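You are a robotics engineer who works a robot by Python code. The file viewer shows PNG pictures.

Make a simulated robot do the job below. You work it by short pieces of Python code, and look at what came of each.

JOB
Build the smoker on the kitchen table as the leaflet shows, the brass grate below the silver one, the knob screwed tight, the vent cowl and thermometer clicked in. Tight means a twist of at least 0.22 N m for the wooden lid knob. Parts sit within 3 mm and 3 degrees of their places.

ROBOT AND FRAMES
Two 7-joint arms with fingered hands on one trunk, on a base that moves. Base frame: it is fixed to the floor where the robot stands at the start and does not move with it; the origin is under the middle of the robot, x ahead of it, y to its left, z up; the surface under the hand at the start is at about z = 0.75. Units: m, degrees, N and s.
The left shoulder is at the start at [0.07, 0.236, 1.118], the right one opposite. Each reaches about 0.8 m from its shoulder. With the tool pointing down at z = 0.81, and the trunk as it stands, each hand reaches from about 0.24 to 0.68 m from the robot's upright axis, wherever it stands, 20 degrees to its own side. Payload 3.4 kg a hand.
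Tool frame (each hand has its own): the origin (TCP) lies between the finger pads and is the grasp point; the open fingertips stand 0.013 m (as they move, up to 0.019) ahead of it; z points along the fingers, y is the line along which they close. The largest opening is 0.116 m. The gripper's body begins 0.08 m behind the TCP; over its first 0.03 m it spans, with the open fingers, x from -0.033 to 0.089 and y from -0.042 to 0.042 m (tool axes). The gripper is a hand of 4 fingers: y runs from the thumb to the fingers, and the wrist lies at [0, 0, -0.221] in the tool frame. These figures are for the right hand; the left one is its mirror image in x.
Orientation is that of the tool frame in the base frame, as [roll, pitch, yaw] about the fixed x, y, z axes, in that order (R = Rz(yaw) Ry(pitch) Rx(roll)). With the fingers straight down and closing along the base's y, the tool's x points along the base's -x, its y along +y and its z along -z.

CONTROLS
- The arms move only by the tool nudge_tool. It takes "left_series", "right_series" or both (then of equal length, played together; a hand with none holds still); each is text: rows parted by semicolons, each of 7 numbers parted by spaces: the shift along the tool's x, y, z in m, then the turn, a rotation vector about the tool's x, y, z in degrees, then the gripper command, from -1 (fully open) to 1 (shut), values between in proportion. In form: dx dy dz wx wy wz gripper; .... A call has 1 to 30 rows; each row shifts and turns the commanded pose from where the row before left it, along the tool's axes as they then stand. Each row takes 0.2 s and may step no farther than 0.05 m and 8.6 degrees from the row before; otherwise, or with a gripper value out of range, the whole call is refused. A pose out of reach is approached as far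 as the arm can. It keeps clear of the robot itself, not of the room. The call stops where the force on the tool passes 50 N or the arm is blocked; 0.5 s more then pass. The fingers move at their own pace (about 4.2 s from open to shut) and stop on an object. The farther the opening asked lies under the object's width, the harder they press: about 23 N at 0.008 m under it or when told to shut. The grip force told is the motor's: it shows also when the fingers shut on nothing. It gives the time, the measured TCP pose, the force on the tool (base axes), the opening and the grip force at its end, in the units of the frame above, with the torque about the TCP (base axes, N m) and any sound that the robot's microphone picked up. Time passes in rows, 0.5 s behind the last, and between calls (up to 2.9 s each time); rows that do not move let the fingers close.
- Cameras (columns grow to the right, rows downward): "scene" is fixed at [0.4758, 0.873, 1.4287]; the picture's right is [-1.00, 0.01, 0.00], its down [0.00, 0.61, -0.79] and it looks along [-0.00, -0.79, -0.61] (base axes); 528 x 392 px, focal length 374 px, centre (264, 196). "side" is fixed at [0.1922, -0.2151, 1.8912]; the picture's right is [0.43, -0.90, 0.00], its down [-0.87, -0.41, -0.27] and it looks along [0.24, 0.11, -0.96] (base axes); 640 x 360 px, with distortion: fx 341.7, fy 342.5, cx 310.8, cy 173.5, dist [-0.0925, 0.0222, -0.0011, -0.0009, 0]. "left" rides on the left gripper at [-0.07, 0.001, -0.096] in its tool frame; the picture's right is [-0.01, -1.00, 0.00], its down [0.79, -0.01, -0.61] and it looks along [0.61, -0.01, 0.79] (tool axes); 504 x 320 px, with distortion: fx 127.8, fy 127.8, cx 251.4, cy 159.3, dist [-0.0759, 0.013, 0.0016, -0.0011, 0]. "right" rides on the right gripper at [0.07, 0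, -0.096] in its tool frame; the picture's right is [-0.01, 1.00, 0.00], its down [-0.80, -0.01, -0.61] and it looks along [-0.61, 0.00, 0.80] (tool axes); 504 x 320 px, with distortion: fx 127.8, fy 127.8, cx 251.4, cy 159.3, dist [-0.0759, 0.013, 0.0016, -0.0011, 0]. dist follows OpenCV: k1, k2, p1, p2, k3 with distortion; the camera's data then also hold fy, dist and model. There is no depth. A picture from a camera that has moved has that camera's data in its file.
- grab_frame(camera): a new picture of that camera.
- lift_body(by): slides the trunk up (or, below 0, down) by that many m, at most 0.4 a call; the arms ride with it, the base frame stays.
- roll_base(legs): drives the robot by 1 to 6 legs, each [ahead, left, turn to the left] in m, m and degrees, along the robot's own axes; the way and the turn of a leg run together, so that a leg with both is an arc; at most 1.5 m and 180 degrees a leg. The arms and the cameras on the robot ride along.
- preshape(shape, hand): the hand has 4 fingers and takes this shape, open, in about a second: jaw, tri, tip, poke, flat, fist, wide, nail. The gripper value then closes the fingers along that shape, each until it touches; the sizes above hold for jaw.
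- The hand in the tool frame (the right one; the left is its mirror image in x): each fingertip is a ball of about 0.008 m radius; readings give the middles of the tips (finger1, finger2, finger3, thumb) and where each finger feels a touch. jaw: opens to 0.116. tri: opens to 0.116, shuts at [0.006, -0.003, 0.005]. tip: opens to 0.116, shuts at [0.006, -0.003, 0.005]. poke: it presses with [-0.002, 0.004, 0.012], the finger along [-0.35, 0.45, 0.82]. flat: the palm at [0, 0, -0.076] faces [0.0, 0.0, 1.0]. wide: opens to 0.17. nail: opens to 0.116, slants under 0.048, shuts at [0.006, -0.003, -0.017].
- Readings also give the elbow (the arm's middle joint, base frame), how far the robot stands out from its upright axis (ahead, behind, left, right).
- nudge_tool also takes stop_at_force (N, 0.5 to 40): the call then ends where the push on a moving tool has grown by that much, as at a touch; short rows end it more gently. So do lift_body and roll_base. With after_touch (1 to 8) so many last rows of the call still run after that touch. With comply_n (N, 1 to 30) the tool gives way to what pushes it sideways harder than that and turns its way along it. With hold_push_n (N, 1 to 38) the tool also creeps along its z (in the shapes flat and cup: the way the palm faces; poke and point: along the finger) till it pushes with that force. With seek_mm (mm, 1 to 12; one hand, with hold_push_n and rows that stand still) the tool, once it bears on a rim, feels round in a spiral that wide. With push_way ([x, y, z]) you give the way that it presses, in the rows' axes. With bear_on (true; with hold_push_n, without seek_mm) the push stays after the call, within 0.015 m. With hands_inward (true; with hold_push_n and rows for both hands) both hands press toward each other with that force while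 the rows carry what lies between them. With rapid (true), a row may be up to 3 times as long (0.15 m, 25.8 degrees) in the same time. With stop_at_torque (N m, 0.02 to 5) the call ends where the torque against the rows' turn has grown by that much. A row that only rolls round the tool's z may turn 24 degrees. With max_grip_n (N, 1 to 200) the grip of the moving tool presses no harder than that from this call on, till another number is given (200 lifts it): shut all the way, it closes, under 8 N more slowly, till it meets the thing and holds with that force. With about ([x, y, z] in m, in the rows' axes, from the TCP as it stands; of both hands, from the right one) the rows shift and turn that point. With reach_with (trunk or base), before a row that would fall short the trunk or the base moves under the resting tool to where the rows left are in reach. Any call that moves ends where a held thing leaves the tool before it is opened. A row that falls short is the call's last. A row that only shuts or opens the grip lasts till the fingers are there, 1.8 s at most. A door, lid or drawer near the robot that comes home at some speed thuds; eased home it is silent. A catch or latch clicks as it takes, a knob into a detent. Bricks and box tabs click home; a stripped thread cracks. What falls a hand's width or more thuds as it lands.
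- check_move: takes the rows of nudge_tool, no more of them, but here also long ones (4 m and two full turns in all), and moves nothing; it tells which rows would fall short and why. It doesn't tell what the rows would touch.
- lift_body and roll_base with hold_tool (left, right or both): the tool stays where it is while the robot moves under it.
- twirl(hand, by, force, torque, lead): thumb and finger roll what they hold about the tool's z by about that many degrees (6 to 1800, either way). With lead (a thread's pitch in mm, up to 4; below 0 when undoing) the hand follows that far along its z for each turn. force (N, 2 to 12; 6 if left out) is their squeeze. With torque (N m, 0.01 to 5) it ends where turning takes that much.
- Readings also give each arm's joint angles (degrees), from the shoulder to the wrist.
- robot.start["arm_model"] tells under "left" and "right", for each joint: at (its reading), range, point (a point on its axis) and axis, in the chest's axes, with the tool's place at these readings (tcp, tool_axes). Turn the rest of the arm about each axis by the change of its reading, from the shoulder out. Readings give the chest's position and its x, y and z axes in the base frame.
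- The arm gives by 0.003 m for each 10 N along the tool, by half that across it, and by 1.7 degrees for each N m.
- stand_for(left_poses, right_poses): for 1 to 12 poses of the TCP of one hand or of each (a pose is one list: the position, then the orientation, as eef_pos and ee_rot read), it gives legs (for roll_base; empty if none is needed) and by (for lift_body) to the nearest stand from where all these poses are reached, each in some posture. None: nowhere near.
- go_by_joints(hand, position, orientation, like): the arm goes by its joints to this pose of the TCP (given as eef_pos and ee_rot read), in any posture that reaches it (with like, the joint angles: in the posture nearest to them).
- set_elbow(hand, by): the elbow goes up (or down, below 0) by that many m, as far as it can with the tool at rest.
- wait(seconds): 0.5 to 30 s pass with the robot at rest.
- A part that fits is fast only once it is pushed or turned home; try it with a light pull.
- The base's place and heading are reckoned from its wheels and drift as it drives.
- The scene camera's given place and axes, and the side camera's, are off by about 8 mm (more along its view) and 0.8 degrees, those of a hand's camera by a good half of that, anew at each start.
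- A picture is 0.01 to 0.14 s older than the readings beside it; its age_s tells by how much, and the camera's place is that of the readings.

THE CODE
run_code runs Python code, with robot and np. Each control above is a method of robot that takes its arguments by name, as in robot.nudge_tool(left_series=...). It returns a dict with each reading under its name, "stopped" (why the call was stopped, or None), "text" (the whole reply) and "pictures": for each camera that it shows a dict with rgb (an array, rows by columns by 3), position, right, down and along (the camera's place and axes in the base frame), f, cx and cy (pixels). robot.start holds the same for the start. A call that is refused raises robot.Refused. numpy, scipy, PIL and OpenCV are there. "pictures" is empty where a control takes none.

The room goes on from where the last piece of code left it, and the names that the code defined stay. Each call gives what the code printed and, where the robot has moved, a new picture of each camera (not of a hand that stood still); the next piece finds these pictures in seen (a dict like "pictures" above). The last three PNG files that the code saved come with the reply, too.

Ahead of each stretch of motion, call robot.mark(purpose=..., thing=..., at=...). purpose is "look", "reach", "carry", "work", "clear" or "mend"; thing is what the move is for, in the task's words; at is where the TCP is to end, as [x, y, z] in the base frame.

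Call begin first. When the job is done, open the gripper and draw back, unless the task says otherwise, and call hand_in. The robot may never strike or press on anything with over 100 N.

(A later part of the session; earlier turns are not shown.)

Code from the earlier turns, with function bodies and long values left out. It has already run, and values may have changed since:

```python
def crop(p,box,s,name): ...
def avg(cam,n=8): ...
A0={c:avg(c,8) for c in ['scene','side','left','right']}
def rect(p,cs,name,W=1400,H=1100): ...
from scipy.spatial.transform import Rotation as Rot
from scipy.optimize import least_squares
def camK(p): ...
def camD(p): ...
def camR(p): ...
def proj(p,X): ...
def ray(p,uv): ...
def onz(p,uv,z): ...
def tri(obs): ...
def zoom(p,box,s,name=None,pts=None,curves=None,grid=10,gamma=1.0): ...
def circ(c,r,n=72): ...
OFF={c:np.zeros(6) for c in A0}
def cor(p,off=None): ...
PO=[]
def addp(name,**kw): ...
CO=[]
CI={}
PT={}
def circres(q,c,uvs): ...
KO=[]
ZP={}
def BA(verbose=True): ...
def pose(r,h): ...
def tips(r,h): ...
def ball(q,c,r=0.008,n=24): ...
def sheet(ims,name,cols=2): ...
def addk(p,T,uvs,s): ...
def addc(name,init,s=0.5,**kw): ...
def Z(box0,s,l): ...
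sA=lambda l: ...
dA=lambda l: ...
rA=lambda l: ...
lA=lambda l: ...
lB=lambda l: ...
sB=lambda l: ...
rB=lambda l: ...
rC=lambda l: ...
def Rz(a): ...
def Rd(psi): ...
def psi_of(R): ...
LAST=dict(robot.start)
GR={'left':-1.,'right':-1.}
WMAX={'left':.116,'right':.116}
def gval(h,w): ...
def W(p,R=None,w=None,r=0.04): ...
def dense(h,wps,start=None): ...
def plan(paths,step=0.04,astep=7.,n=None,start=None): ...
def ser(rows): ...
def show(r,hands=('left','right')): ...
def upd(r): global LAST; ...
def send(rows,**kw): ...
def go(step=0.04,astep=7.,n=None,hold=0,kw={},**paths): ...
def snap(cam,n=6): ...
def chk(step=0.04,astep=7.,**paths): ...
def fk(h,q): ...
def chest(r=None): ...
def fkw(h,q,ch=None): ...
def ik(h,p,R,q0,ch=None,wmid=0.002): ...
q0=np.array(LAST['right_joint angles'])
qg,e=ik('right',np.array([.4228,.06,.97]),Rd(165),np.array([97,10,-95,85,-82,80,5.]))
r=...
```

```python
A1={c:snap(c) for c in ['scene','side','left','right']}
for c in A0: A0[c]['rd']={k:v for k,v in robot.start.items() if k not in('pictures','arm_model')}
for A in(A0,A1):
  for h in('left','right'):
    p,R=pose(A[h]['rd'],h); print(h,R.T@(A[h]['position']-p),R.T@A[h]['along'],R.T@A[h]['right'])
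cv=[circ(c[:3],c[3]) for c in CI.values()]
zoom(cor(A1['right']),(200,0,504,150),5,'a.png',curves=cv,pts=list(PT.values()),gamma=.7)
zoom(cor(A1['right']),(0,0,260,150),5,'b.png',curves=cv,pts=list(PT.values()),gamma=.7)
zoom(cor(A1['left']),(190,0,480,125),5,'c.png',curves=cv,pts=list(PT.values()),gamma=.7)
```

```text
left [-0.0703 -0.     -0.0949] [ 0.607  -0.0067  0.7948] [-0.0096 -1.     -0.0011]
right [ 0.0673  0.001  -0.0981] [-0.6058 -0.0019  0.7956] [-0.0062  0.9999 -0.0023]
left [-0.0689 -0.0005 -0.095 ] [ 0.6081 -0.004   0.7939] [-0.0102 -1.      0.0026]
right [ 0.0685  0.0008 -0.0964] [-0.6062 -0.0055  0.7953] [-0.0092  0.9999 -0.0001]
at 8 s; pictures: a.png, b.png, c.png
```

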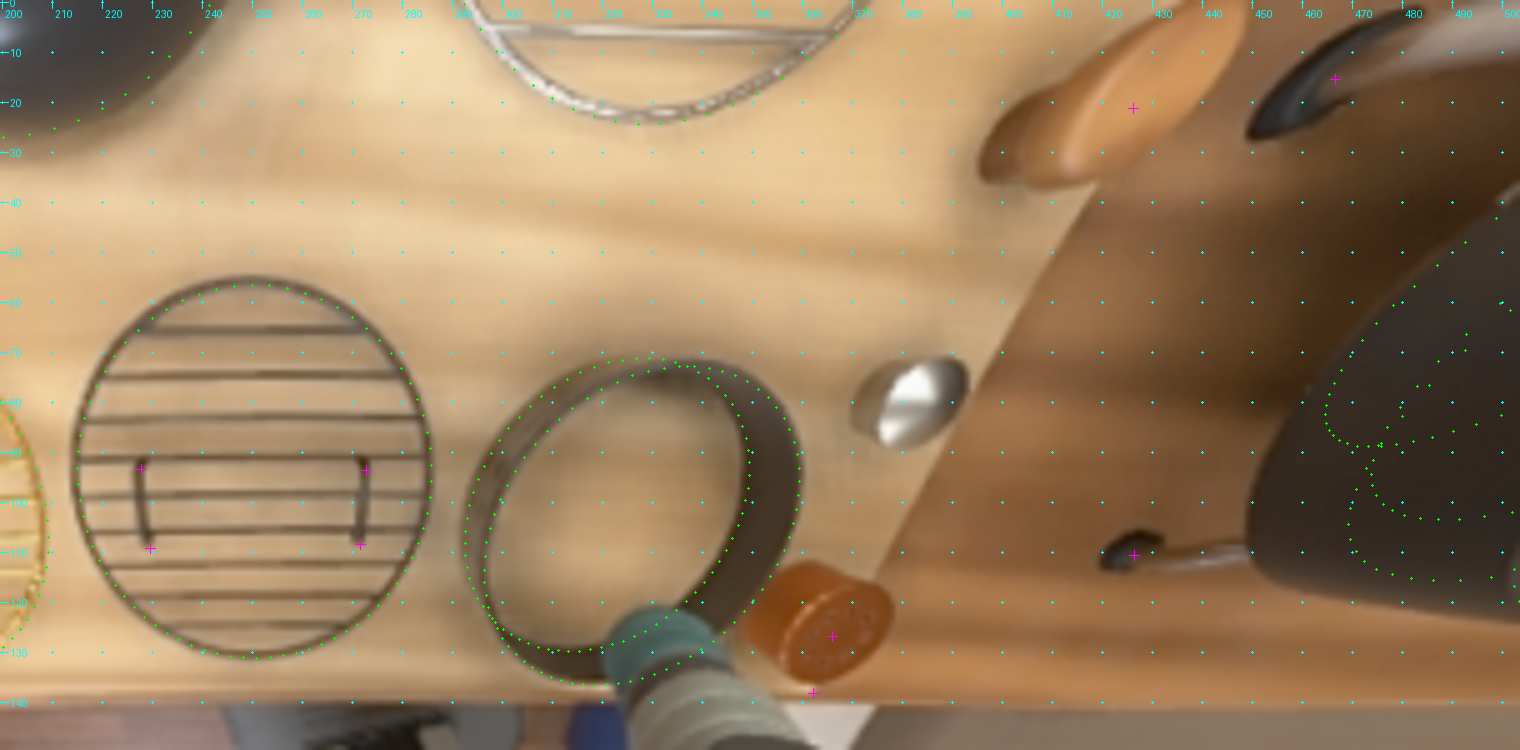

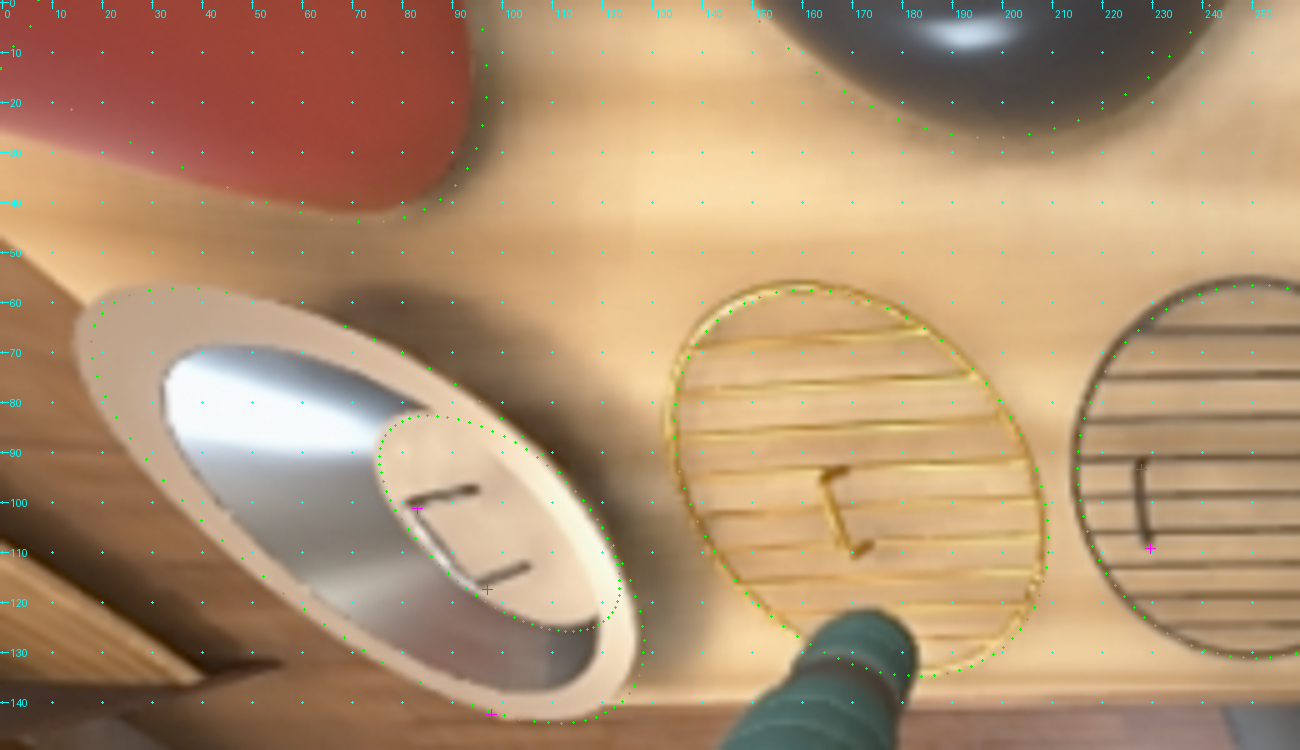

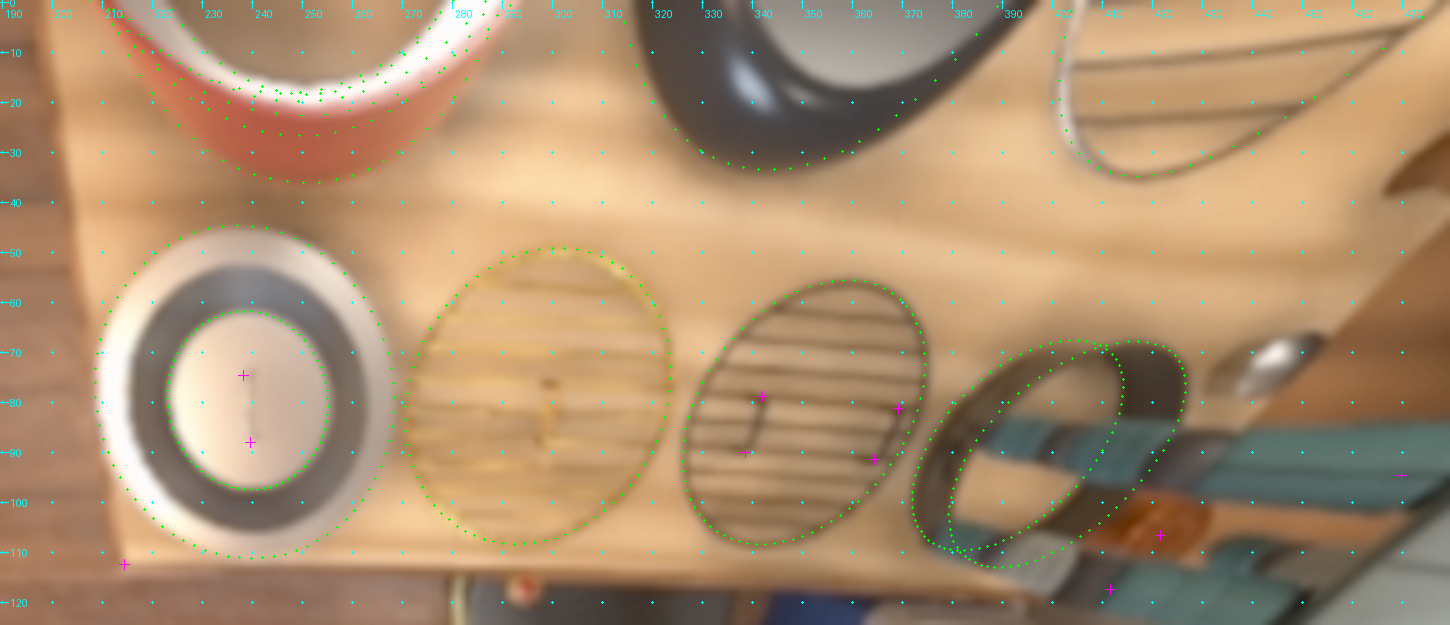

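```python
from scipy.ndimage import map_coordinates, gaussian_filter1d
from scipy.sparse import lil_matrix
def edges(p,c,kind='edge',w=2.5,n=48,thr=8,q=None,keep=None):
    q=q or cor(p); C=circ(c[:3],c[3],n); U=proj(q,C); t=np.roll(U,-1,0)-np.roll(U,1,0); t/=np.linalg.norm(t,axis=1)[:,None]; N=np.c_[t[:,1],-t[:,0]]
    im=p['rgb'].astype(float); H,Wd=im.shape[:2]; s=np.arange(-w-2,w+2.01,.1); out=[]
    for k,(u,nn) in enumerate(zip(U,N)):
        if not(4<u[0]<Wd-5 and 4<u[1]<H-5) or (C[k]-q['position'])@q['along']<0.02: continue
        if keep and not keep(u,k*360/n): continue
        xy=u+s[:,None]*nn; pr=np.array([map_coordinates(im[...,j],[xy[:,1],xy[:,0]],order=1,mode='nearest') for j in range(3)])
        if kind=='edge': g=np.linalg.norm(gaussian_filter1d(pr,6,axis=1,order=1,mode='nearest'),axis=0)*10
        elif kind=='dark': g=gaussian_filter1d(pr.sum(0),8,order=2,mode='nearest')*100
        elif kind=='yellow': g=gaussian_filter1d(pr[2]-.6*pr[0],8,order=2,mode='nearest')*300
        m=np.abs(s)<=w; i=np.argmax(np.where(m,g,-1e9))
        if g[i]>thr and abs(s[i])<w-.15: out.append(u+s[i]*nn)
    return np.array(out)
def cor(p,off=None,d=None):
    o=(OFF[p['cam']] if off is None else off)+(p.get('d',np.zeros(6)) if d is None else d)
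    R=camR(p); q=dict(p); q['position']=np.array(p['position'])+R.T@o[:3]
    q['right'],q['down'],q['along']=Rot.from_rotvec(o[3:]).as_matrix().T@R; return q
def BA(verbose=True,only=None):
    V={}
    for c in OFF: V['o',c]=OFF[c]
    for o in PO:
        if o[1] not in PT: PT[o[1]]=tri([(cor(k[0]),k[2]) for k in PO if k[1]==o[1]])[0]
        V['p',o[1]]=PT[o[1]]
    for o in CO: V['c',o[1]]=CI[o[1]]
    pics={id(o[0]):o[0] for o in PO+KO+CO}
    for i,p in pics.items():
        if p['cam'] in('left','right'): V['d',i]=p.get('d',np.zeros(6))
    F=[]
    for c in OFF:
        k=1 if c in('scene','side') else .7
        F.append(([('o',c)],lambda o,k=k:o/(k*np.array([.005,.005,.008,.008,.008,.008]))))
    for k in V:
        if k[0]=='d': F.append(([k],lambda d:d/np.array([.0008]*3+[.002]*3)))
    def ck(p): return [('o',p['cam'])]+([('d',id(p))] if ('d',id(p)) in V else [])
    def cr(q,c,uvs,s):
        r=circres(q,c,uvs); return (r-np.median(r)*(1-1/np.sqrt(1+len(r)*.09/s**2)))/s
    for p,n,uv,s in PO: F.append(([('p',n)]+ck(p),lambda X,*a,p=p,uv=uv,s=s:(proj(cor(p,*a),X)[0]-uv)/s))
    for p,X,uv,s in KO: F.append((ck(p),lambda *a,p=p,X=X,uv=uv,s=s:(proj(cor(p,*a),X)[0]-uv)/s))
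    for p,n,uvs,s in CO: F.append(([('c',n)]+ck(p),lambda c,*a,p=p,uvs=uvs,s=s:cr(cor(p,*a),c,uvs,s)))
    for n,(z,s) in ZP.items(): F.append(([('p',n) if ('p',n) in V else ('c',n)],lambda X,z=z,s=s:np.array([(X[2]-z)/s])))
    idx={};k0=0
    for k,v in V.items(): idx[k]=np.arange(k0,k0+len(v)); k0+=len(v)
    x=np.concatenate(list(V.values())).astype(float)
    for it in range(7):
        H=np.eye(k0)*1e2; g=np.zeros(k0); rs=[]
        for ks,f in F:
            a=[x[idx[k]].copy() for k in ks]; r=f(*a); J=[]
            for v in a:
                for j in range(len(v)):
                    v[j]+=1e-5; J.append((f(*a)-r)/1e-5); v[j]-=1e-5
            J=np.array(J).T; w=1/(1+(r/2)**2); ii=np.concatenate([idx[k] for k in ks])
            H[np.ix_(ii,ii)]+=J.T@(J*w[:,None]); g[ii]+=J.T@(w*r); rs.append(r)
        x-=np.linalg.solve(H,g)
    sd=np.sqrt(np.diag(np.linalg.inv(H)))
    for k in V:
        v=x[idx[k]]
        if k[0]=='d': pics[k[1]]['d']=v
        else: dict(o=OFF,p=PT,c=CI)[k[0]][k[1]]=v
        if verbose and k[0] in 'od': print(k[0],k[1] if k[0]=='o' else pics[k[1]]['cam'],(v[:3]*1e3).round(1),np.degrees(v[3:]).round(2))
        elif verbose and (only is None or k[1] in only): print(k[1],v,(sd[idx[k]]*1e3).round(1))
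    print('rms',np.sqrt(np.mean(np.concatenate(rs)**2)))
def autoc(p,name,kind='edge',s=.6,**kw):
    u=edges(p,CI[name],kind,**kw)
    CO[:]=[o for o in CO if not(o[0] is p and o[1]==name)]
    if len(u)>4: CO.append((p,name,u,s))
    return len(u)
def addq(p,s=.6,**kw):
    for n,uv in kw.items(): PO.append((p,n,np.array(uv,float),s))
for p in [A0['scene'],A0['side'],A0['left'],A0['right'],A1['left'],A1['right']]:
    print(autoc(p,'blk','dark'),autoc(p,'brass','yellow'),end=' | ')
for p in [A0['scene'],A1['side'],A0['left'],A1['left']]: print(autoc(p,'pan'),end=' ')
for p in [A1['side'],A0['right']]: print(autoc(p,'bowl',w=1.5,keep=lambda u,a:not(20<a<200) if p['cam']=='side' else not(0<a<130)),end=' ')
r1=lambda l:Z((200,0),5,l); r2=lambda l:Z((0,0),5,l); l1=lambda l:Z((190,0),5,l)
addq(A1['right'],bgh1=(227.4,92.6),bgh2=(229,108.4),bgh3=(272.6,92.4),bgh4=(271.3,108),cup=(366.3,125.8),panh1=(80.3,100),panh2=(95,117))
addq(A1['right'],1.5,knob=(426.5,19),foot2=(425.7,109.7))
addq(A1['left'],bnl=(214.7,111.5),bgh1=(342,78.8),bgh2=(338.6,90))
CO.append((A1['right'],'ringtop',np.array(r1([(803,480),(705,359),(590,686),(770,585),(780,398)])),.6))
BA()
```

```text
48 44 | 48 46 | 48 45 | 47 45 | 46 45 | 48 43 | 48 44 47 47 24 31 o scene [2.  0.9 4.2] [0.29 0.59 0.62]
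o side [ 1.7 -1.8 14.1] [ 0.    0.38 -0.06]
o left [-2.9  2.3 -2.8] [ 0.04 -0.14 -0.02]
o right [-2.5 -0.2  9.4] [-0.66  0.26 -0.13]
bnr [ 0.2462 -0.2157  0.7522] [1.1 1.2 0.7]
bfr [ 0.6612 -0.3263  0.7519] [1.2 1.3 0.7]
bnl [0.4428 0.5334 0.752 ] [1.4 1.4 0.9]
dial [ 0.6241 -0.2761  0.805 ] [1.1 1.3 1.8]
washer [ 0.5465 -0.2545  0.7638] [1.1 1.2 1.9]
knob [ 0.4731 -0.2349  0.7857] [1.  1.1 1.5]
cup [ 0.3041 -0.1897  0.7856] [1.  1.  1.4]
leafbr [ 0.6662 -0.3704  0.75  ] [1.3 1.4 1.5]
leaftl [ 0.9231 -0.0006  1.0107] [1.6 1.8 1.7]
leaftr [ 0.8127 -0.4092  1.0127] [1.8 1.5 1.7]
leafbl [0.7763 0.0395 0.75  ] [1.5 1.8 1.5]
stud [0.6573 0.0832 0.8239] [1.  1.2 1.7]
vent [0.6447 0.0327 0.8148] [1.1 1.3 1.9]
foot1 [ 0.4573 -0.3218  0.7537] [1.6 3.9 3.8]
foot2 [ 0.2891 -0.372   0.7486] [1.4 1.8 2.4]
panh1 [0.534  0.4106 0.7859] [1.2 1.3 1.1]
panh2 [0.4979 0.4183 0.7841] [1.2 1.3 1.1]
bgh1 [0.4507 0.1048 0.7742] [0.9 1.  1.5]
bgh2 [0.4198 0.1128 0.7752] [0.9 1.  1.5]
bgh3 [0.4264 0.0161 0.7758] [1.  1.  2.5]
bgh4 [0.3964 0.024  0.7745] [1.  1.1 2.2]
bowl [ 0.3849 -0.3995  0.8687  0.0985] [0.7 0.7 1.2 0.5]
ringtop [ 0.3714 -0.0906  0.7889  0.0668] [0.7 0.8 1.  0.6]
ringbot [ 0.3728 -0.0914  0.7533  0.0657] [1.4 1.8 1.9 1.5]
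silver [ 0.6019 -0.1244  0.7546  0.093 ] [0.9 0.9 0.6 0.8]
pan [0.5164 0.4152 0.7922 0.0859] [0.9 1.  0.6 0.5]
panfloor [0.5162 0.4157 0.7566 0.0505] [1.1 1.4 1.3 0.8]
barrel [0.7093 0.3276 0.8968 0.1007] [1.  1.2 0.9 0.6]
barrelbot [0.7105 0.3275 0.761  0.1006] [1.4 1.3 2.3 1.4]
lidbot [0.6608 0.0875 0.7661 0.1017] [1.2 1.  1.8 1. ]
bowlcone [ 0.3847 -0.4026  0.832   0.0922] [1.1 1.5 2.2 1.1]
bowlledgein [ 0.3863 -0.3982  0.8188  0.0721] [1.  1.1 2.5 0.9]
bowlfloor [ 0.3866 -0.3985  0.7845  0.0511] [ 2.   1.5 11.6  1.3]
b_top_out [0.7101 0.3305 0.883  0.0941] [1.3 1.8 2.  1.5]
b_top_in [0.7079 0.3358 0.8819 0.0875] [1.3 1.8 1.7 1. ]
b_low_out [0.7104 0.3302 0.8292 0.0934] [1.5 1.9 3.5 2.4]
b_low_in [0.7098 0.3271 0.8113 0.076 ] [1.3 1.8 2.8 1.4]
blk [0.4234 0.0649 0.7547 0.078 ] [0.6 0.6 0.4 0.5]
brass [0.4698 0.2379 0.7546 0.0838] [0.7 0.8 0.5 0.4]
d right [-0.1 -0.2 -0.2] [-0.03  0.02  0.01]
d left [0.2 0.2 0.1] [-0.02  0.04  0.  ]
d right [-0.   0.2  0.3] [-0.01  0.01 -0.02]
d left [-0.4 -0.  -0.1] [ 0.03 -0.06 -0.01]
rms 0.6911068209476279
at 8 s; pictures: none, as the robot has not moved
```

```python
CAMT={'left':np.array([-.0696,0,-.0953]),'right':np.array([.0686,.0006,-.0968])}
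def meas(r,h):
    p,R=pose(r,h); pic=r.get('pictures',{}).get(h)
    if pic is not None: p=(p+np.array(pic['position'])-R@CAMT[h])/2
    return p,R
EST={h:meas(LAST,h) for h in GR}
EST['right']=(np.array([.4232,.06,.97]),Rd(165))
def send(rows,quiet=False,**kw):
    N=len(next(iter(rows.values())))
    for i in range(0,N,30):
        r=upd(robot.nudge_tool(**{h+'_series':ser(x[i:i+30]) for h,x in rows.items()},**kw))
        for h,x in rows.items():
            GR[h]=float(x[i:i+30][-1][6]); p,R=EST[h]
            for row in x[i:i+30]: p=p+R@row[:3]; R=R@Rot.from_rotvec(np.radians(row[3:6])).as_matrix()
            m,M=meas(r,h); e=np.linalg.norm(m-p)
            a=1. if (r['stopped'] or e>.004 or 'hold_push_n' in kw or 'comply_n' in kw) else .4
            if not quiet: print('  miss mm',h,((m-p)*1e3).round(1))
            EST[h]=(p+a*(m-p),R@Rot.from_rotvec(a*Rot.from_matrix(R.T@M).as_rotvec()).as_matrix())
        if r['stopped']: break
    if not quiet: show(r,list(rows))
    return r
def go(step=0.04,astep=7.,n=None,hold=0,kw={},**paths):
    rows=plan(paths,step,astep,n,start=EST)
    if hold: rows={h:np.r_[x,np.tile(np.r_[np.zeros(6),x[-1,6]],(hold,1))] for h,x in rows.items()}
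    return send(rows,**kw)
def grip(h,w,n=1,**kw):
    hs=[h] if isinstance(h,str) else h
    return send({k:np.tile(np.r_[np.zeros(6),gval(k,w)],(n,1)) for k in hs},**kw)
def resync(r):
    upd(r)
    for h in GR: EST[h]=meas(r,h)
    show(r); return r
r=go(step=.03,right=[W([.4234,.0647,.83],165,.110),W([.4234,.0647,.776],165,.110)])
print(r['right_fingertips'])
if not r['stopped']:
    r=grip('right',0,3,max_grip_n=12); print(r['right_fingertips'])
    p=snap('right',3); zoom(cor(p),(140,60,370,230),5,'a.png',curves=[circ(CI['blk'][:3],CI['blk'][3])],gamma=.7)
```

```text
miss mm right [-1.3 -0.1 -0.7]
t 10.4 stopped: None
  right [0.4221 0.0646 0.7753] psi 164.9 z [-0. -0. -1.] F [0.3, -0.3, 0.6] T [0.03, 0.0, -0.02] w 0.1108 gf 0.1 q [91.7, -0.2, -113.6, 81.6, -84.7, 66.9, 5.5]
   right_touch : [[0.0187, 0.0634, 0.0122], None, None, [0.0176, -0.0631, 0.0127]]
   right joints allow a turn about the tool's z of : [170.0, -170.0]
[[0.0185, 0.0627, 0.0046], [-0.0185, 0.0631, 0.005], [-0.0186, -0.0632, 0.0043], [0.0189, -0.0636, 0.0047]]
  miss mm right [-1.   1.6 -0.9]
t 12.1 stopped: None
  right [0.4219 0.0663 0.7748] psi 164.7 z [-0.002  0.008 -1.   ] F [1.3, 0.2, 2.8] T [0.31, 0.03, -0.03] w 0.0824 gf 11.5 q [91.6, -0.1, -113.4, 81.7, -84.6, 66.6, 5.5]
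   left_mean force : [-0.03, 0.11, 0.02]
   right_mean force : [-0.17, 0.18, 1.56]
   right_touch : [[0.0187, 0.0494, -0.0015], None, [-0.0143, -0.0491, 0.0088], [0.0173, -0.0453, 0.0035]]
   right joints allow a turn about the tool's z of : [170.0, -170.0]
[[0.0194, 0.0561, 0.0043], [-0.019, 0.0321, 0.0064], [-0.0191, -0.0489, 0.0048], [0.0189, -0.0517, 0.0042]]
at 12 s; pictures: scene, right, side, a.png
```

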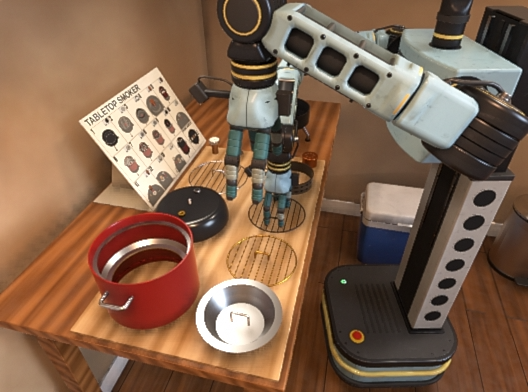

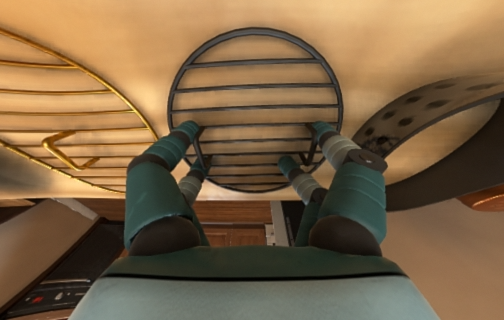

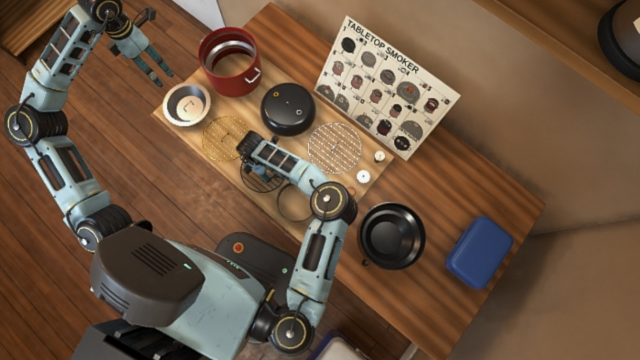

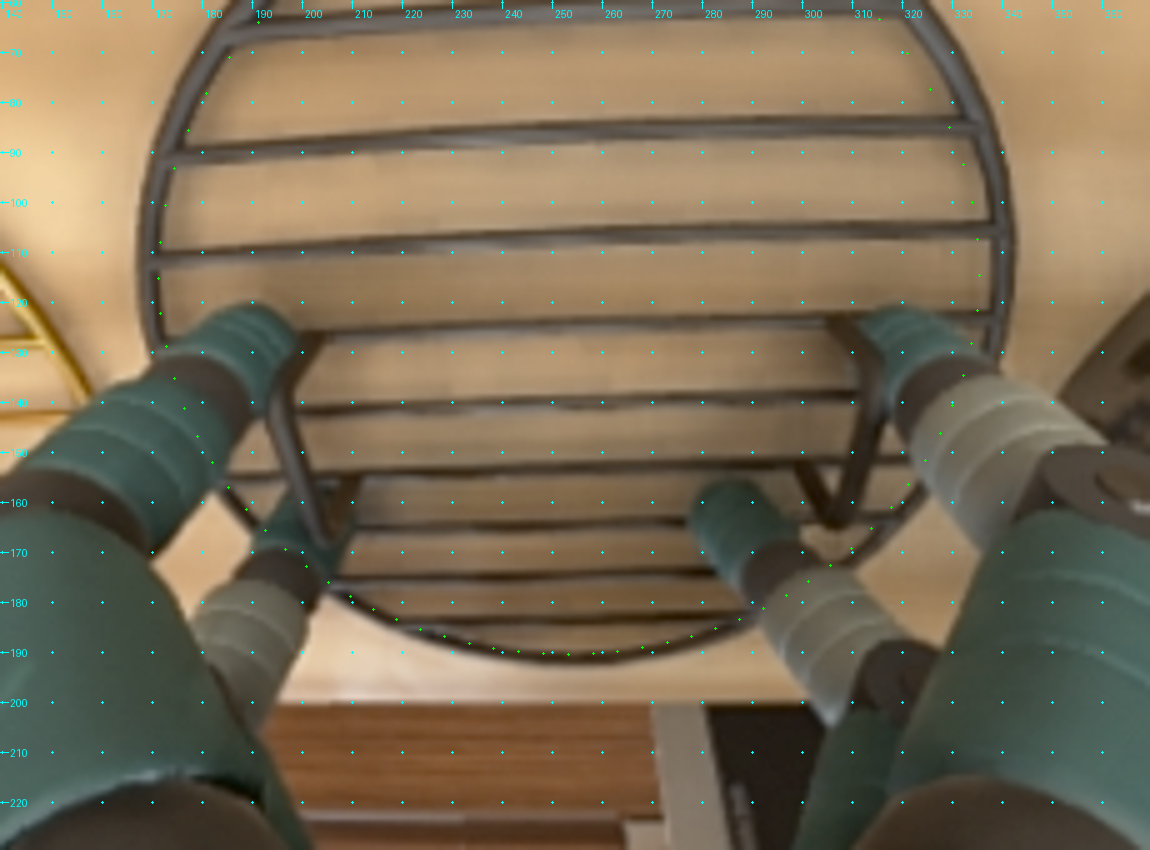

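```python
G1=snap('right',6)
q=cor(G1)
def fitc(p,c0,kind='edge',fix=(),ws=(6,3,2.5),q=None,**kw):
    c=np.array(c0,float); q=q or cor(p); fr=[i for i in range(4) if i not in fix]
    for w in ws:
        u=edges(p,c,kind,w=w,q=q,**kw)
        def f(x):
            cc=c.copy(); cc[fr]=x; return circres(q,cc,u)
        s=least_squares(f,c[fr],loss='cauchy',f_scale=.7,x_scale=.001); c[fr]=s.x
    return c,u,np.median(np.abs(s.fun))
gz=lambda l:Z((140,60),5,l)
u=np.array(gz([(150,260),(1003,250),(570,657),(232,30),(915,30),(335,597),(760,614)])+[(252,32),(205,45),(297,43)])
s=least_squares(lambda x:circres(q,np.r_[x,.078],u),CI['blk'][:3]); print(s.x,s.fun)
pp,RR=meas(LAST,'right'); print(RR.T@(s.x-pp))
for z,l in[(.760,[(313,337),(843,323),(808,468),(350,478)]),(.777,[(279,392),(872,385),(838,517),(325,537)])]:
    print((onz(q,gz(l),z)-pp)@RR)
zoom(q,(140,10,370,230),5,'a.png',curves=[circ(s.x,.078)],gamma=.7)
sc=snap('scene',3); zoom(cor(sc),(240,185,320,240),12,'b.png',curves=[ball(cor(sc),t) for t in tips(LAST,'right')])
```

```text
[0.4253 0.0638 0.7579] [ 0.4441 -1.2882  0.4171  0.6657  0.7898 -0.7065  0.5394  0.221  -1.4305  0.3895]
[0.004  0.0017 0.0169]
[[ 0.0187 -0.0444  0.015 ]
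 [ 0.0215  0.049   0.0144]
 [-0.0097  0.05    0.0145]
 [-0.0124 -0.0439  0.0152]]
[[ 0.0169 -0.045  -0.0019]
 [ 0.0183  0.0483 -0.0026]
 [-0.0086  0.05   -0.0025]
 [-0.0136 -0.0445 -0.0018]]
at 12 s; pictures: a.png, b.png
```

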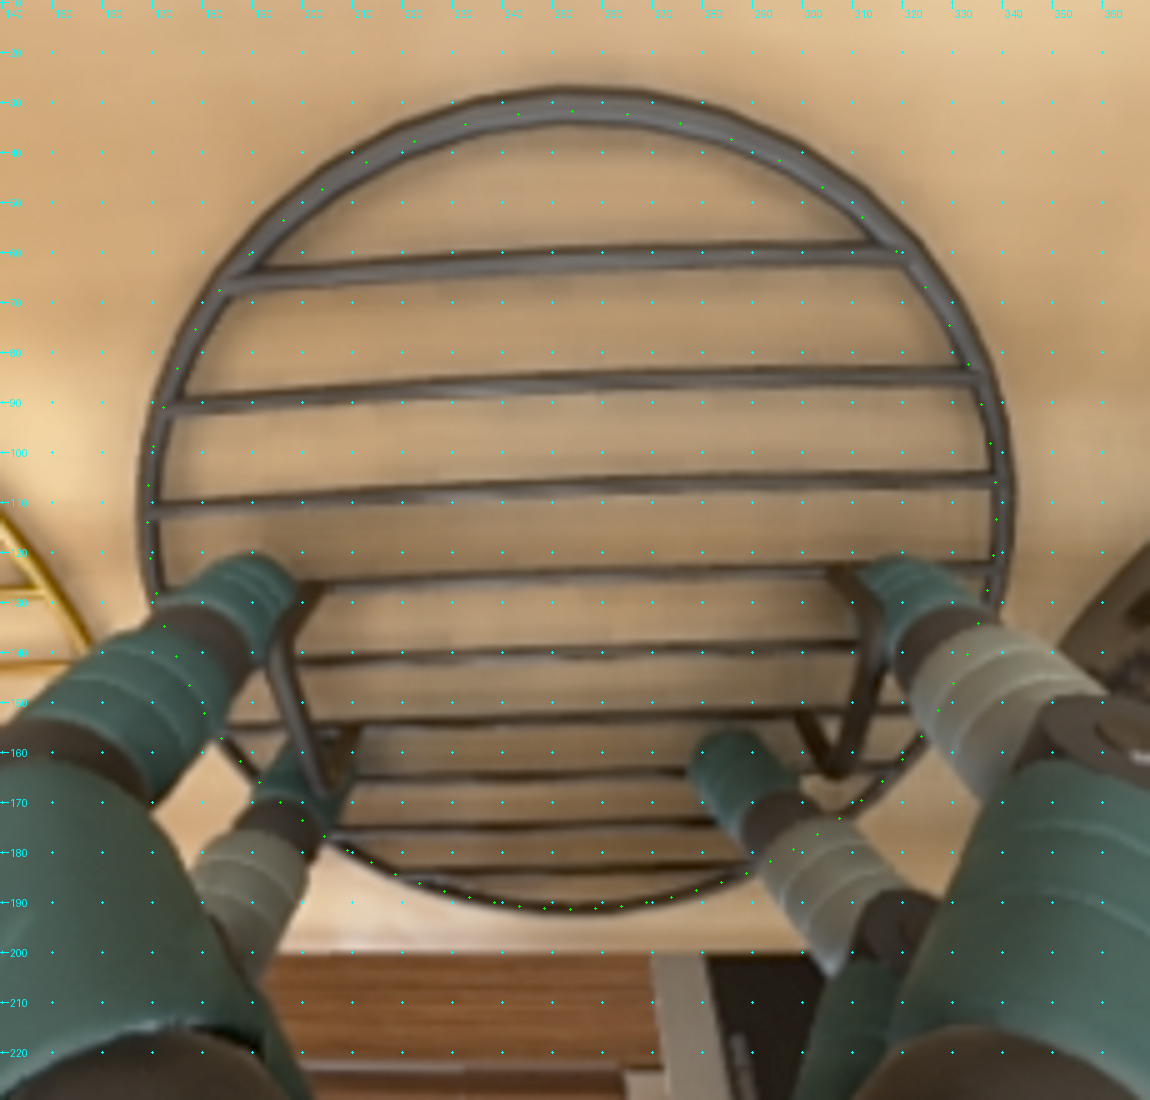

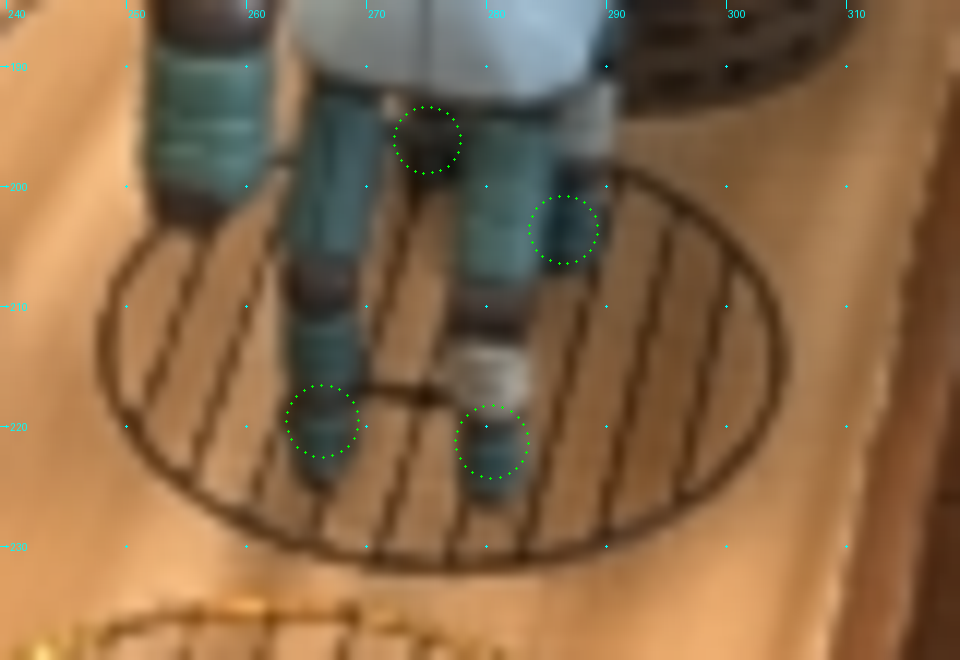

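```python
robot.mark(purpose='carry',thing='charcoal grate into the fire bowl',at=[.382,-.398,.842])
p=EST['right'][0]
r=go(step=.02,right=[W([p[0],p[1],.825],165)]); print(r['right_fingertips'])
```

```text
miss mm right [-0.6 -0.1  1.4]
t 13.6 stopped: None
  right [0.4219 0.0652 0.8264] psi 164.8 z [ 0.002 -0.    -1.   ] F [0.7, -0.2, -2.2] T [0.01, -0.01, -0.03] w 0.0816 gf 12.3 q [97.7, 1.3, -110.5, 84.7, -80.1, 70.6, 5.5]
   right_touch : [[0.0196, 0.0506, -0.0045], None, [-0.0139, -0.0447, 0.0055], [0.0164, -0.046, 0.0048]]
   right joints allow a turn about the tool's z of : [170.0, -170.0]
[[0.0194, 0.0561, 0.0043], [-0.0192, 0.0313, 0.006], [-0.0196, -0.048, 0.0059], [0.0197, -0.0512, 0.0047]]
at 14 s; pictures: scene, right, side
```

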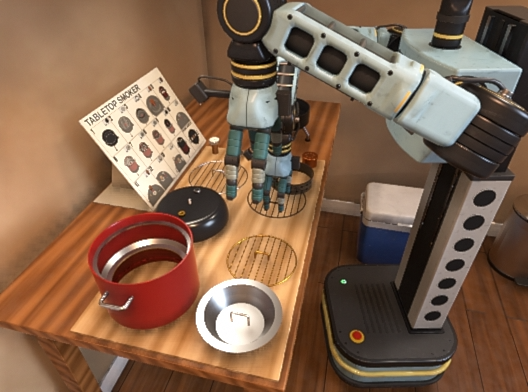

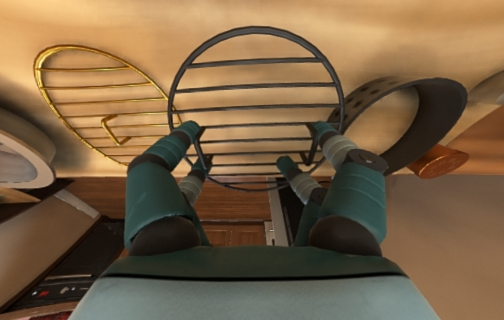

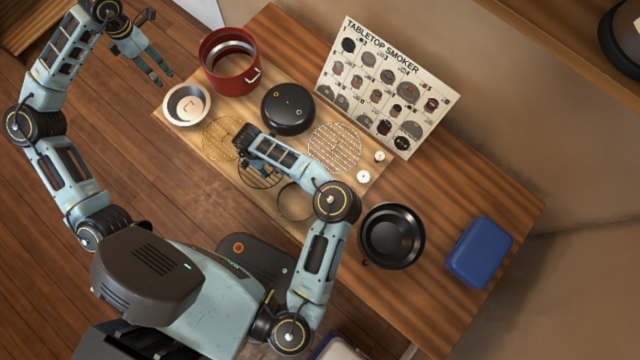

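```python
G2=snap('right',4)
off=Rd(165)@np.array([.005,.002,0])
t=np.r_[CI['bowl'][:2],0]-off
r=go(right=[W([.42,.0,.94],None,r=.1),W([t[0],t[1],.945],165,r=.04),W([t[0],t[1],.90],165)])
G3=snap('right',6); q=cor(G3)
zoom(q,(130,0,380,210),5,'a.png',curves=[circ(CI[k][:3],CI[k][3]) for k in('bowl','bowlledgein','bowlfloor')],gamma=.5)
```

```text
miss mm right [1.5 0.8 3.8]
t 18.5 stopped: None
  right [ 0.3821 -0.3955  0.9038] psi 165.4 z [-0.    -0.002 -1.   ] F [0.5, 0.8, -1.2] T [-0.01, 0.02, 0.0] w 0.0816 gf 12.2 q [109.9, 90.4, -108.6, 117.8, -89.6, 91.3, -47.9]
   right_touch : [[0.0188, 0.051, -0.0061], None, [-0.0151, -0.0439, 0.006], [0.0174, -0.0454, 0.0046]]
   right joints allow a turn about the tool's z of : [220.0, -120.0]
at 19 s; pictures: scene, right, side, a.png
```

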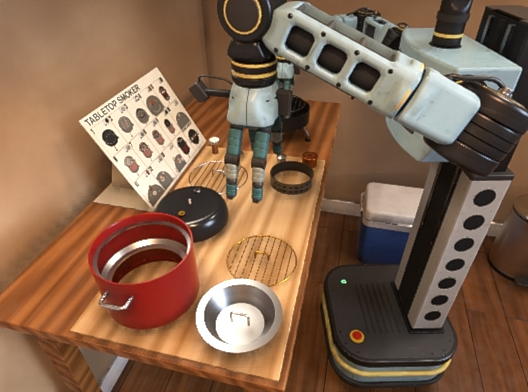

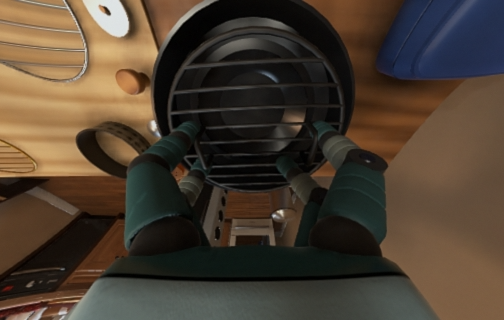

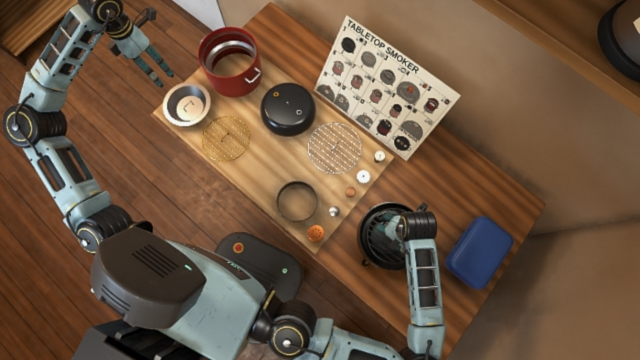

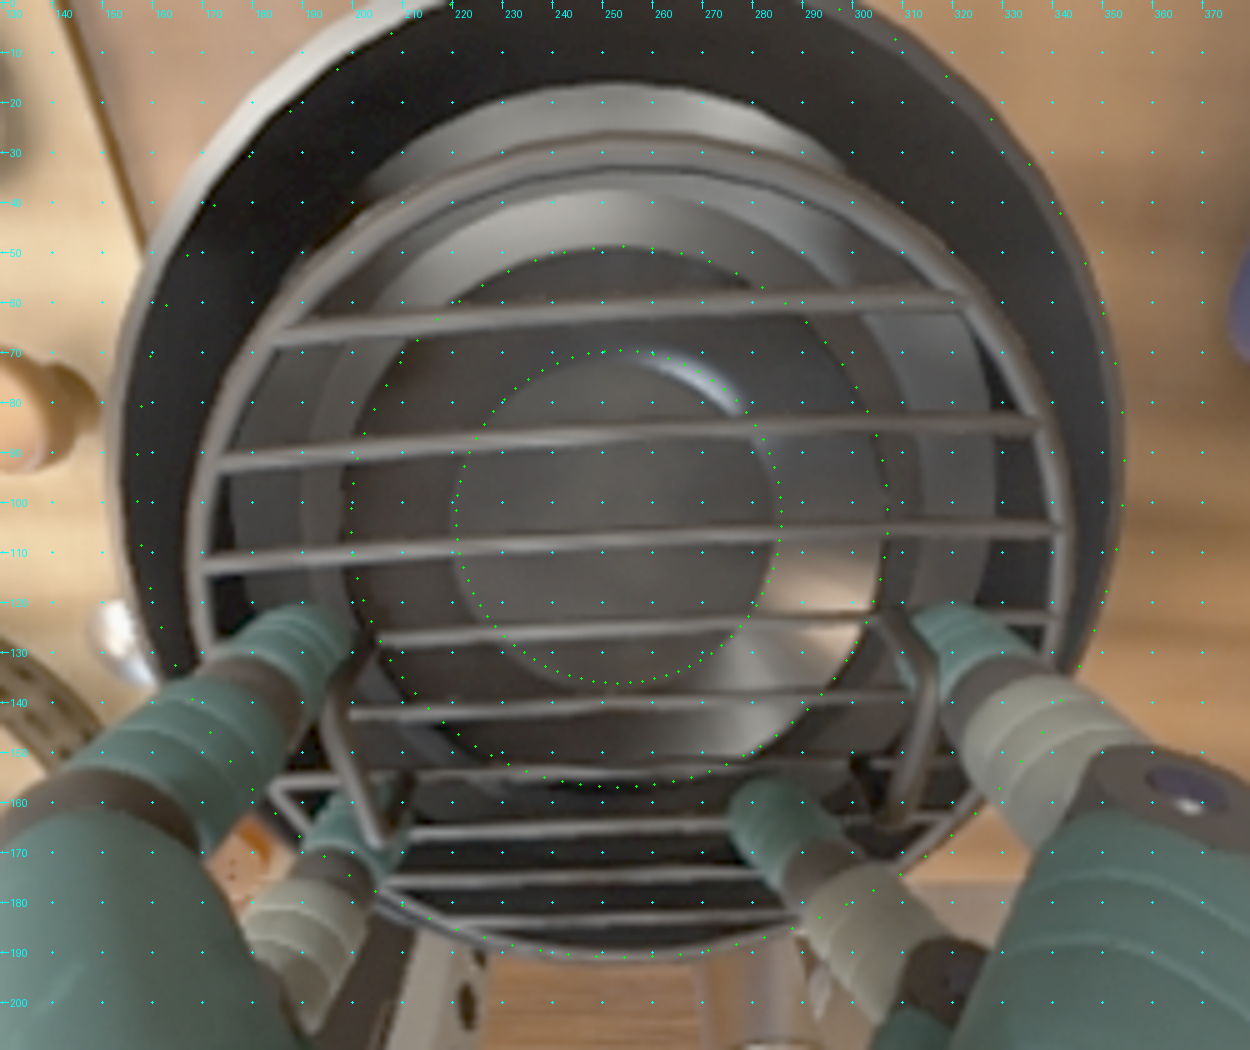

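```python
gz=lambda l:Z((130,0),5,l)
def fitu(q,u,c0,fix=()):
    c=np.array(c0,float); fr=[i for i in range(4) if i not in fix]
    def f(x):
        cc=c.copy(); cc[fr]=x; return circres(q,cc,np.array(u))
    s=least_squares(f,c[fr],x_scale=.001); c[fr]=s.x; print('  fit',c,'rms px %.2f'%np.sqrt(np.mean(s.fun**2))); return c
cg=fitu(q,gz([(198,540),(1065,530),(635,150),(265,337),(972,295),(208,466),(1048,424),(385,887),(620,954)]),[.385,-.4,.885,.078],fix=(3,))
ul=gz([(301,500),(923,480),(615,189),(375,308),(860,313)])
ui=gz([(341,500),(883,500),(615,246),(440,306),(780,308),(845,680),(740,760)])
ur=gz([(104,440),(1126,440),(375,0),(868,0),(200,160),(1030,160),(1078,668),(158,680)])
uc=gz([(615,83),(995,480),(231,510),(360,192),(860,180)])
fitu(q,ul,[.385,-.4,.82,.08],fix=(2,)); fitu(q,ui,[.385,-.4,.82,.072],fix=(2,)); fitu(q,ur,[.385,-.4,.87,.1],fix=(2,)); fitu(q,uc,[.385,-.4,.835,.096],fix=(2,))
def yawline(q,a,b,z):
    P=onz(q,[a,b],z); d=P[0]-P[1]; return np.degrees(np.arctan2(d[1],d[0]))-90
print(yawline(q,*gz([(205,568),(1060,529)]),cg[2]),yawline(q,*gz([(215,466),(1045,424)]),cg[2]),yawline(q,(60,176.5),(330,176),.75))
print(meas(LAST,'right')[0],pose(LAST,'right')[0])
```

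```text
fit [ 0.3854 -0.3991  0.8856  0.078 ] rms px 0.80
  fit [ 0.3851 -0.3963  0.82    0.083 ] rms px 0.31
  fit [ 0.3853 -0.3959  0.82    0.0734] rms px 0.73
  fit [ 0.386  -0.3966  0.87    0.1003] rms px 0.40
  fit [ 0.3874 -0.3968  0.835   0.0931] rms px 0.55
-12.195996370500367 -12.06611832950874 -14.695855712896119
[ 0.3821 -0.3955  0.9038] [ 0.3821 -0.3955  0.9038]
at 19 s; pictures: none, as the robot has not moved
```

```python
p,R=EST['right']; t=p+[0,.0027,0]; ps=psi_of(R)-2.7
r=go(step=.012,right=[W([t[0],t[1],.875],ps),W([t[0],t[1],.833],ps)],kw=dict(stop_at_force=4))
```

```text
miss mm right [ 1.1 -2.6 10.7]
t 21.9 stopped: stopped in row 8 (right hand): the force on the tool changed by as much as was asked; the commanded pose now lies on the row's line, as far along as the tool got
  right [ 0.3832 -0.3954  0.8437] psi 162.6 z [-0.003  0.003 -1.   ] F [-0.1, 0.3, -0.6] T [0.02, 0.01, 0.0] w 0.0811 gf 12.4 q [102.3, 88.7, -112.2, 116.2, -94.1, 80.9, -44.9]
   right_touch : [[0.0179, 0.0512, -0.0053], None, [-0.0155, -0.0444, 0.005], [0.0166, -0.0459, 0.0052]]
   right joints allow a turn about the tool's z of : [210.0, -120.0]
   stopped in row 8 (right hand) : the force on the tool changed by as much as was asked; the commanded pose now lies on the row's line, as far along as the tool got
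at 22 s; pictures: scene, right, side
```

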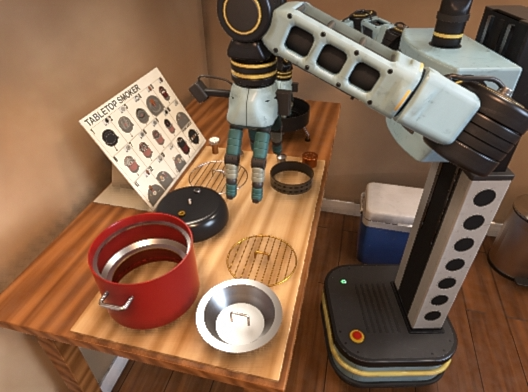

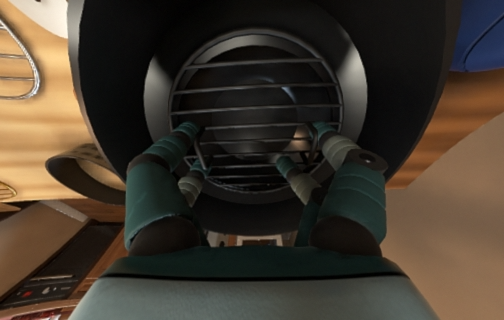

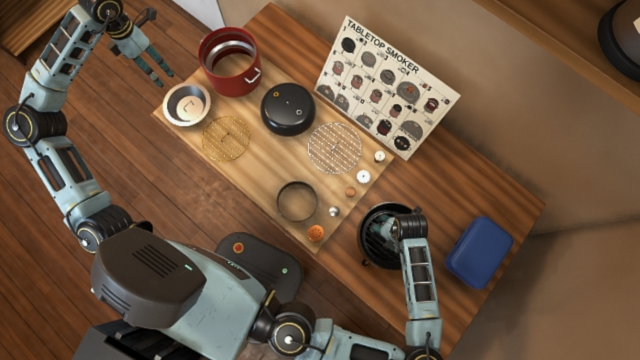

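```python
G4=snap('right',6); q=cor(G4)
zoom(q,(130,0,380,220),5,'a.png',gamma=.5,grid=0)
```

```text
at 22 s; pictures: a.png
```

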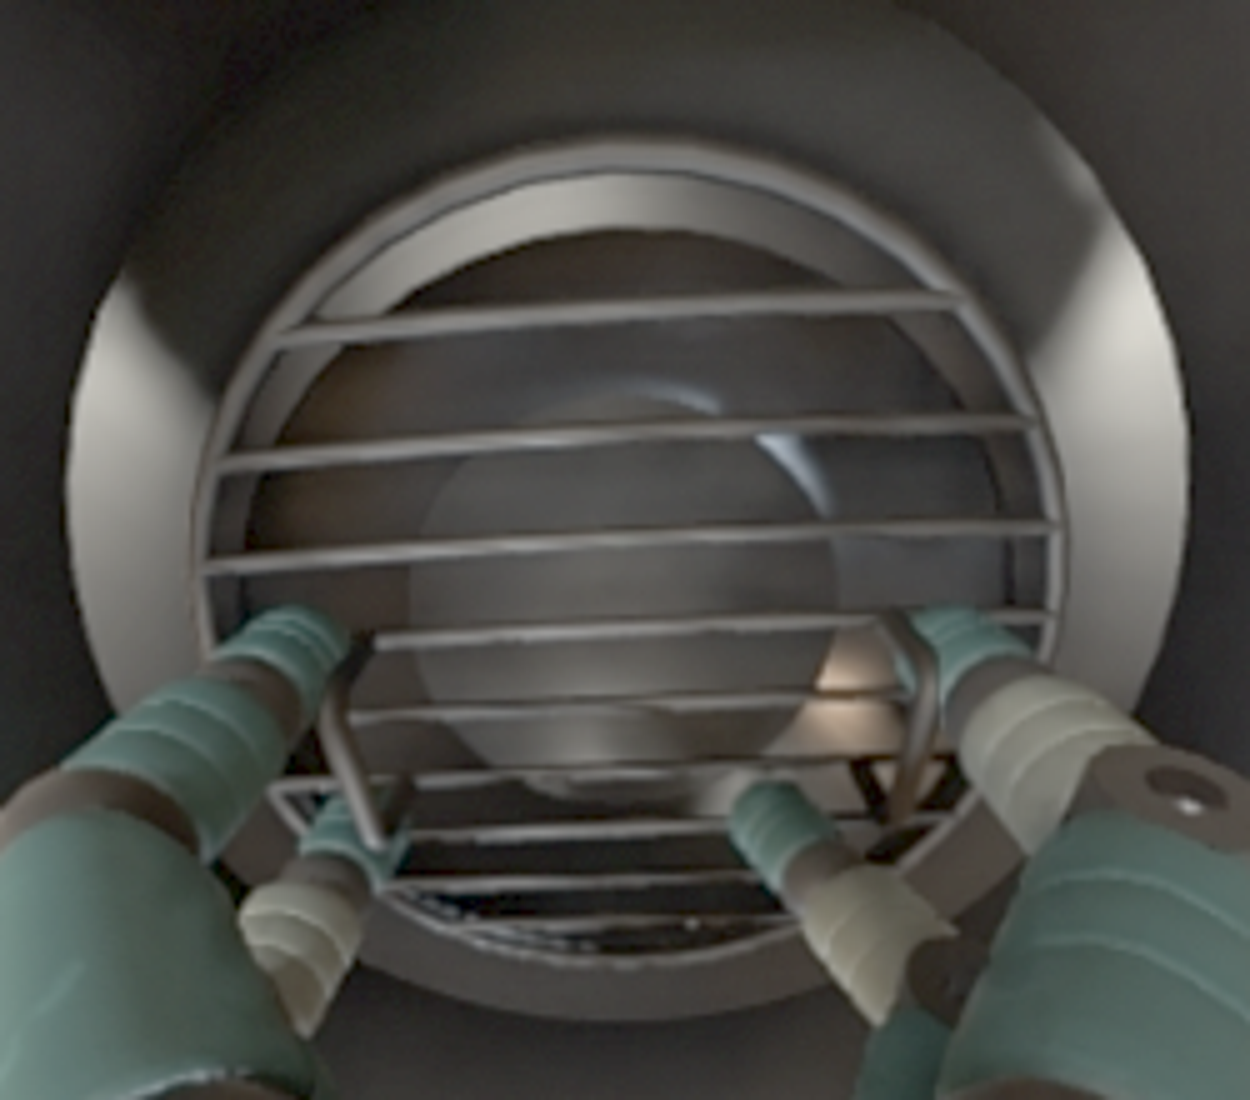

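```python
def release_and_go(h,w,nhold,wps,step=.04,astep=7.,**kw):
    GR[h]=gval(h,w)
    rows=plan({h:wps},step,astep,None,start=EST)[h]
    return send({h:np.r_[np.tile(np.r_[np.zeros(6),GR[h]],(nhold,1)),rows]},**kw)
p,R=EST['right']
robot.mark(purpose='clear',thing='charcoal grate',at=[p[0],p[1],.93])
r=grip('right',.114,1); print(r['right_fingertips'])
robot.mark(purpose='reach',thing='charcoal ring',at=[.373,-.091,.778])
r=go(right=[W([p[0],p[1],.935],psi_of(R),r=.045),W([.373,-.091,.92],165,r=.06),W([.373,-.091,.84],165)])
r=resync(robot.preshape(shape='wide',hand='right')); WMAX['right']=.17; GR['right']=-1; print(r['right_fingertips'])
G5=snap('right',6); zoom(cor(G5),(150,20,400,190),5,'a.png',curves=[circ(CI[k][:3],CI[k][3]) for k in('ringtop','ringbot')],pts=[PT['cup']],gamma=.7)
S5=snap('side',4); zoom(cor(S5),(350,195,435,280),10,'b.png',gamma=.5)
```

```text
miss mm right [ 0.6  0.2 -0.5]
t 23.5 stopped: None
  right [ 0.3838 -0.3952  0.8432] psi 162.7 z [-0.004 -0.002 -1.   ] F [-0.2, -1.7, 0.7] T [-0.05, 0.01, -0.02] w 0.1135 gf 0.1 q [102.3, 88.6, -112.2, 116.2, -94.2, 81.1, -44.7]
   left_mean force : [0.05, -0.1, 0.13]
   right_mean force : [-0.04, 0.09, 0.01]
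   right_touch : [[0.0194, 0.0598, -0.0004], None, None, None]
   right joints allow a turn about the tool's z of : [210.0, -120.0]
[[0.0192, 0.0657, 0.0045], [-0.0181, 0.0663, 0.0039], [-0.0189, -0.0651, 0.0048], [0.0187, -0.0647, 0.0044]]
  miss mm right [ 2.5  0.3 -0.7]
t 27.6 stopped: None
  right [ 0.3755 -0.0907  0.8393] psi 164.8 z [ 0.001 -0.004 -1.   ] F [0.0, 0.4, -0.4] T [0.01, 0.02, 0.05] w 0.1135 gf 0.1 q [97.2, 36.6, -108.0, 119.9, -92.1, 75.4, 7.9]
   right joints allow a turn about the tool's z of : [160.0, -180.0]
t 28.5 stopped: None
  left [0.4777 0.3822 1.1175] psi -15.1 z [ 0.001 -0.004 -1.   ] F [0.7, -0.1, -0.6] T [0.0, -0.01, 0.01] w 0.1159 gf 0.1 q [128.1, 58.6, -103.5, 78.7, -74.2, 112.6, -84.1]
  right [ 0.3755 -0.0909  0.8393] psi 164.8 z [ 0.001 -0.004 -1.   ] F [-0.7, 0.6, -0.4] T [-0.01, 0.01, -0.01] w 0.1697 gf 0.0 q [97.2, 36.6, -108.0, 119.9, -92.1, 75.4, 7.9]
[[0.0194, 0.0931, -0.0124], [-0.0189, 0.0937, -0.0127], [-0.0183, -0.0932, -0.0124], [0.0188, -0.0945, -0.0118]]
at 28 s; pictures: scene, right, side, a.png, b.png
```

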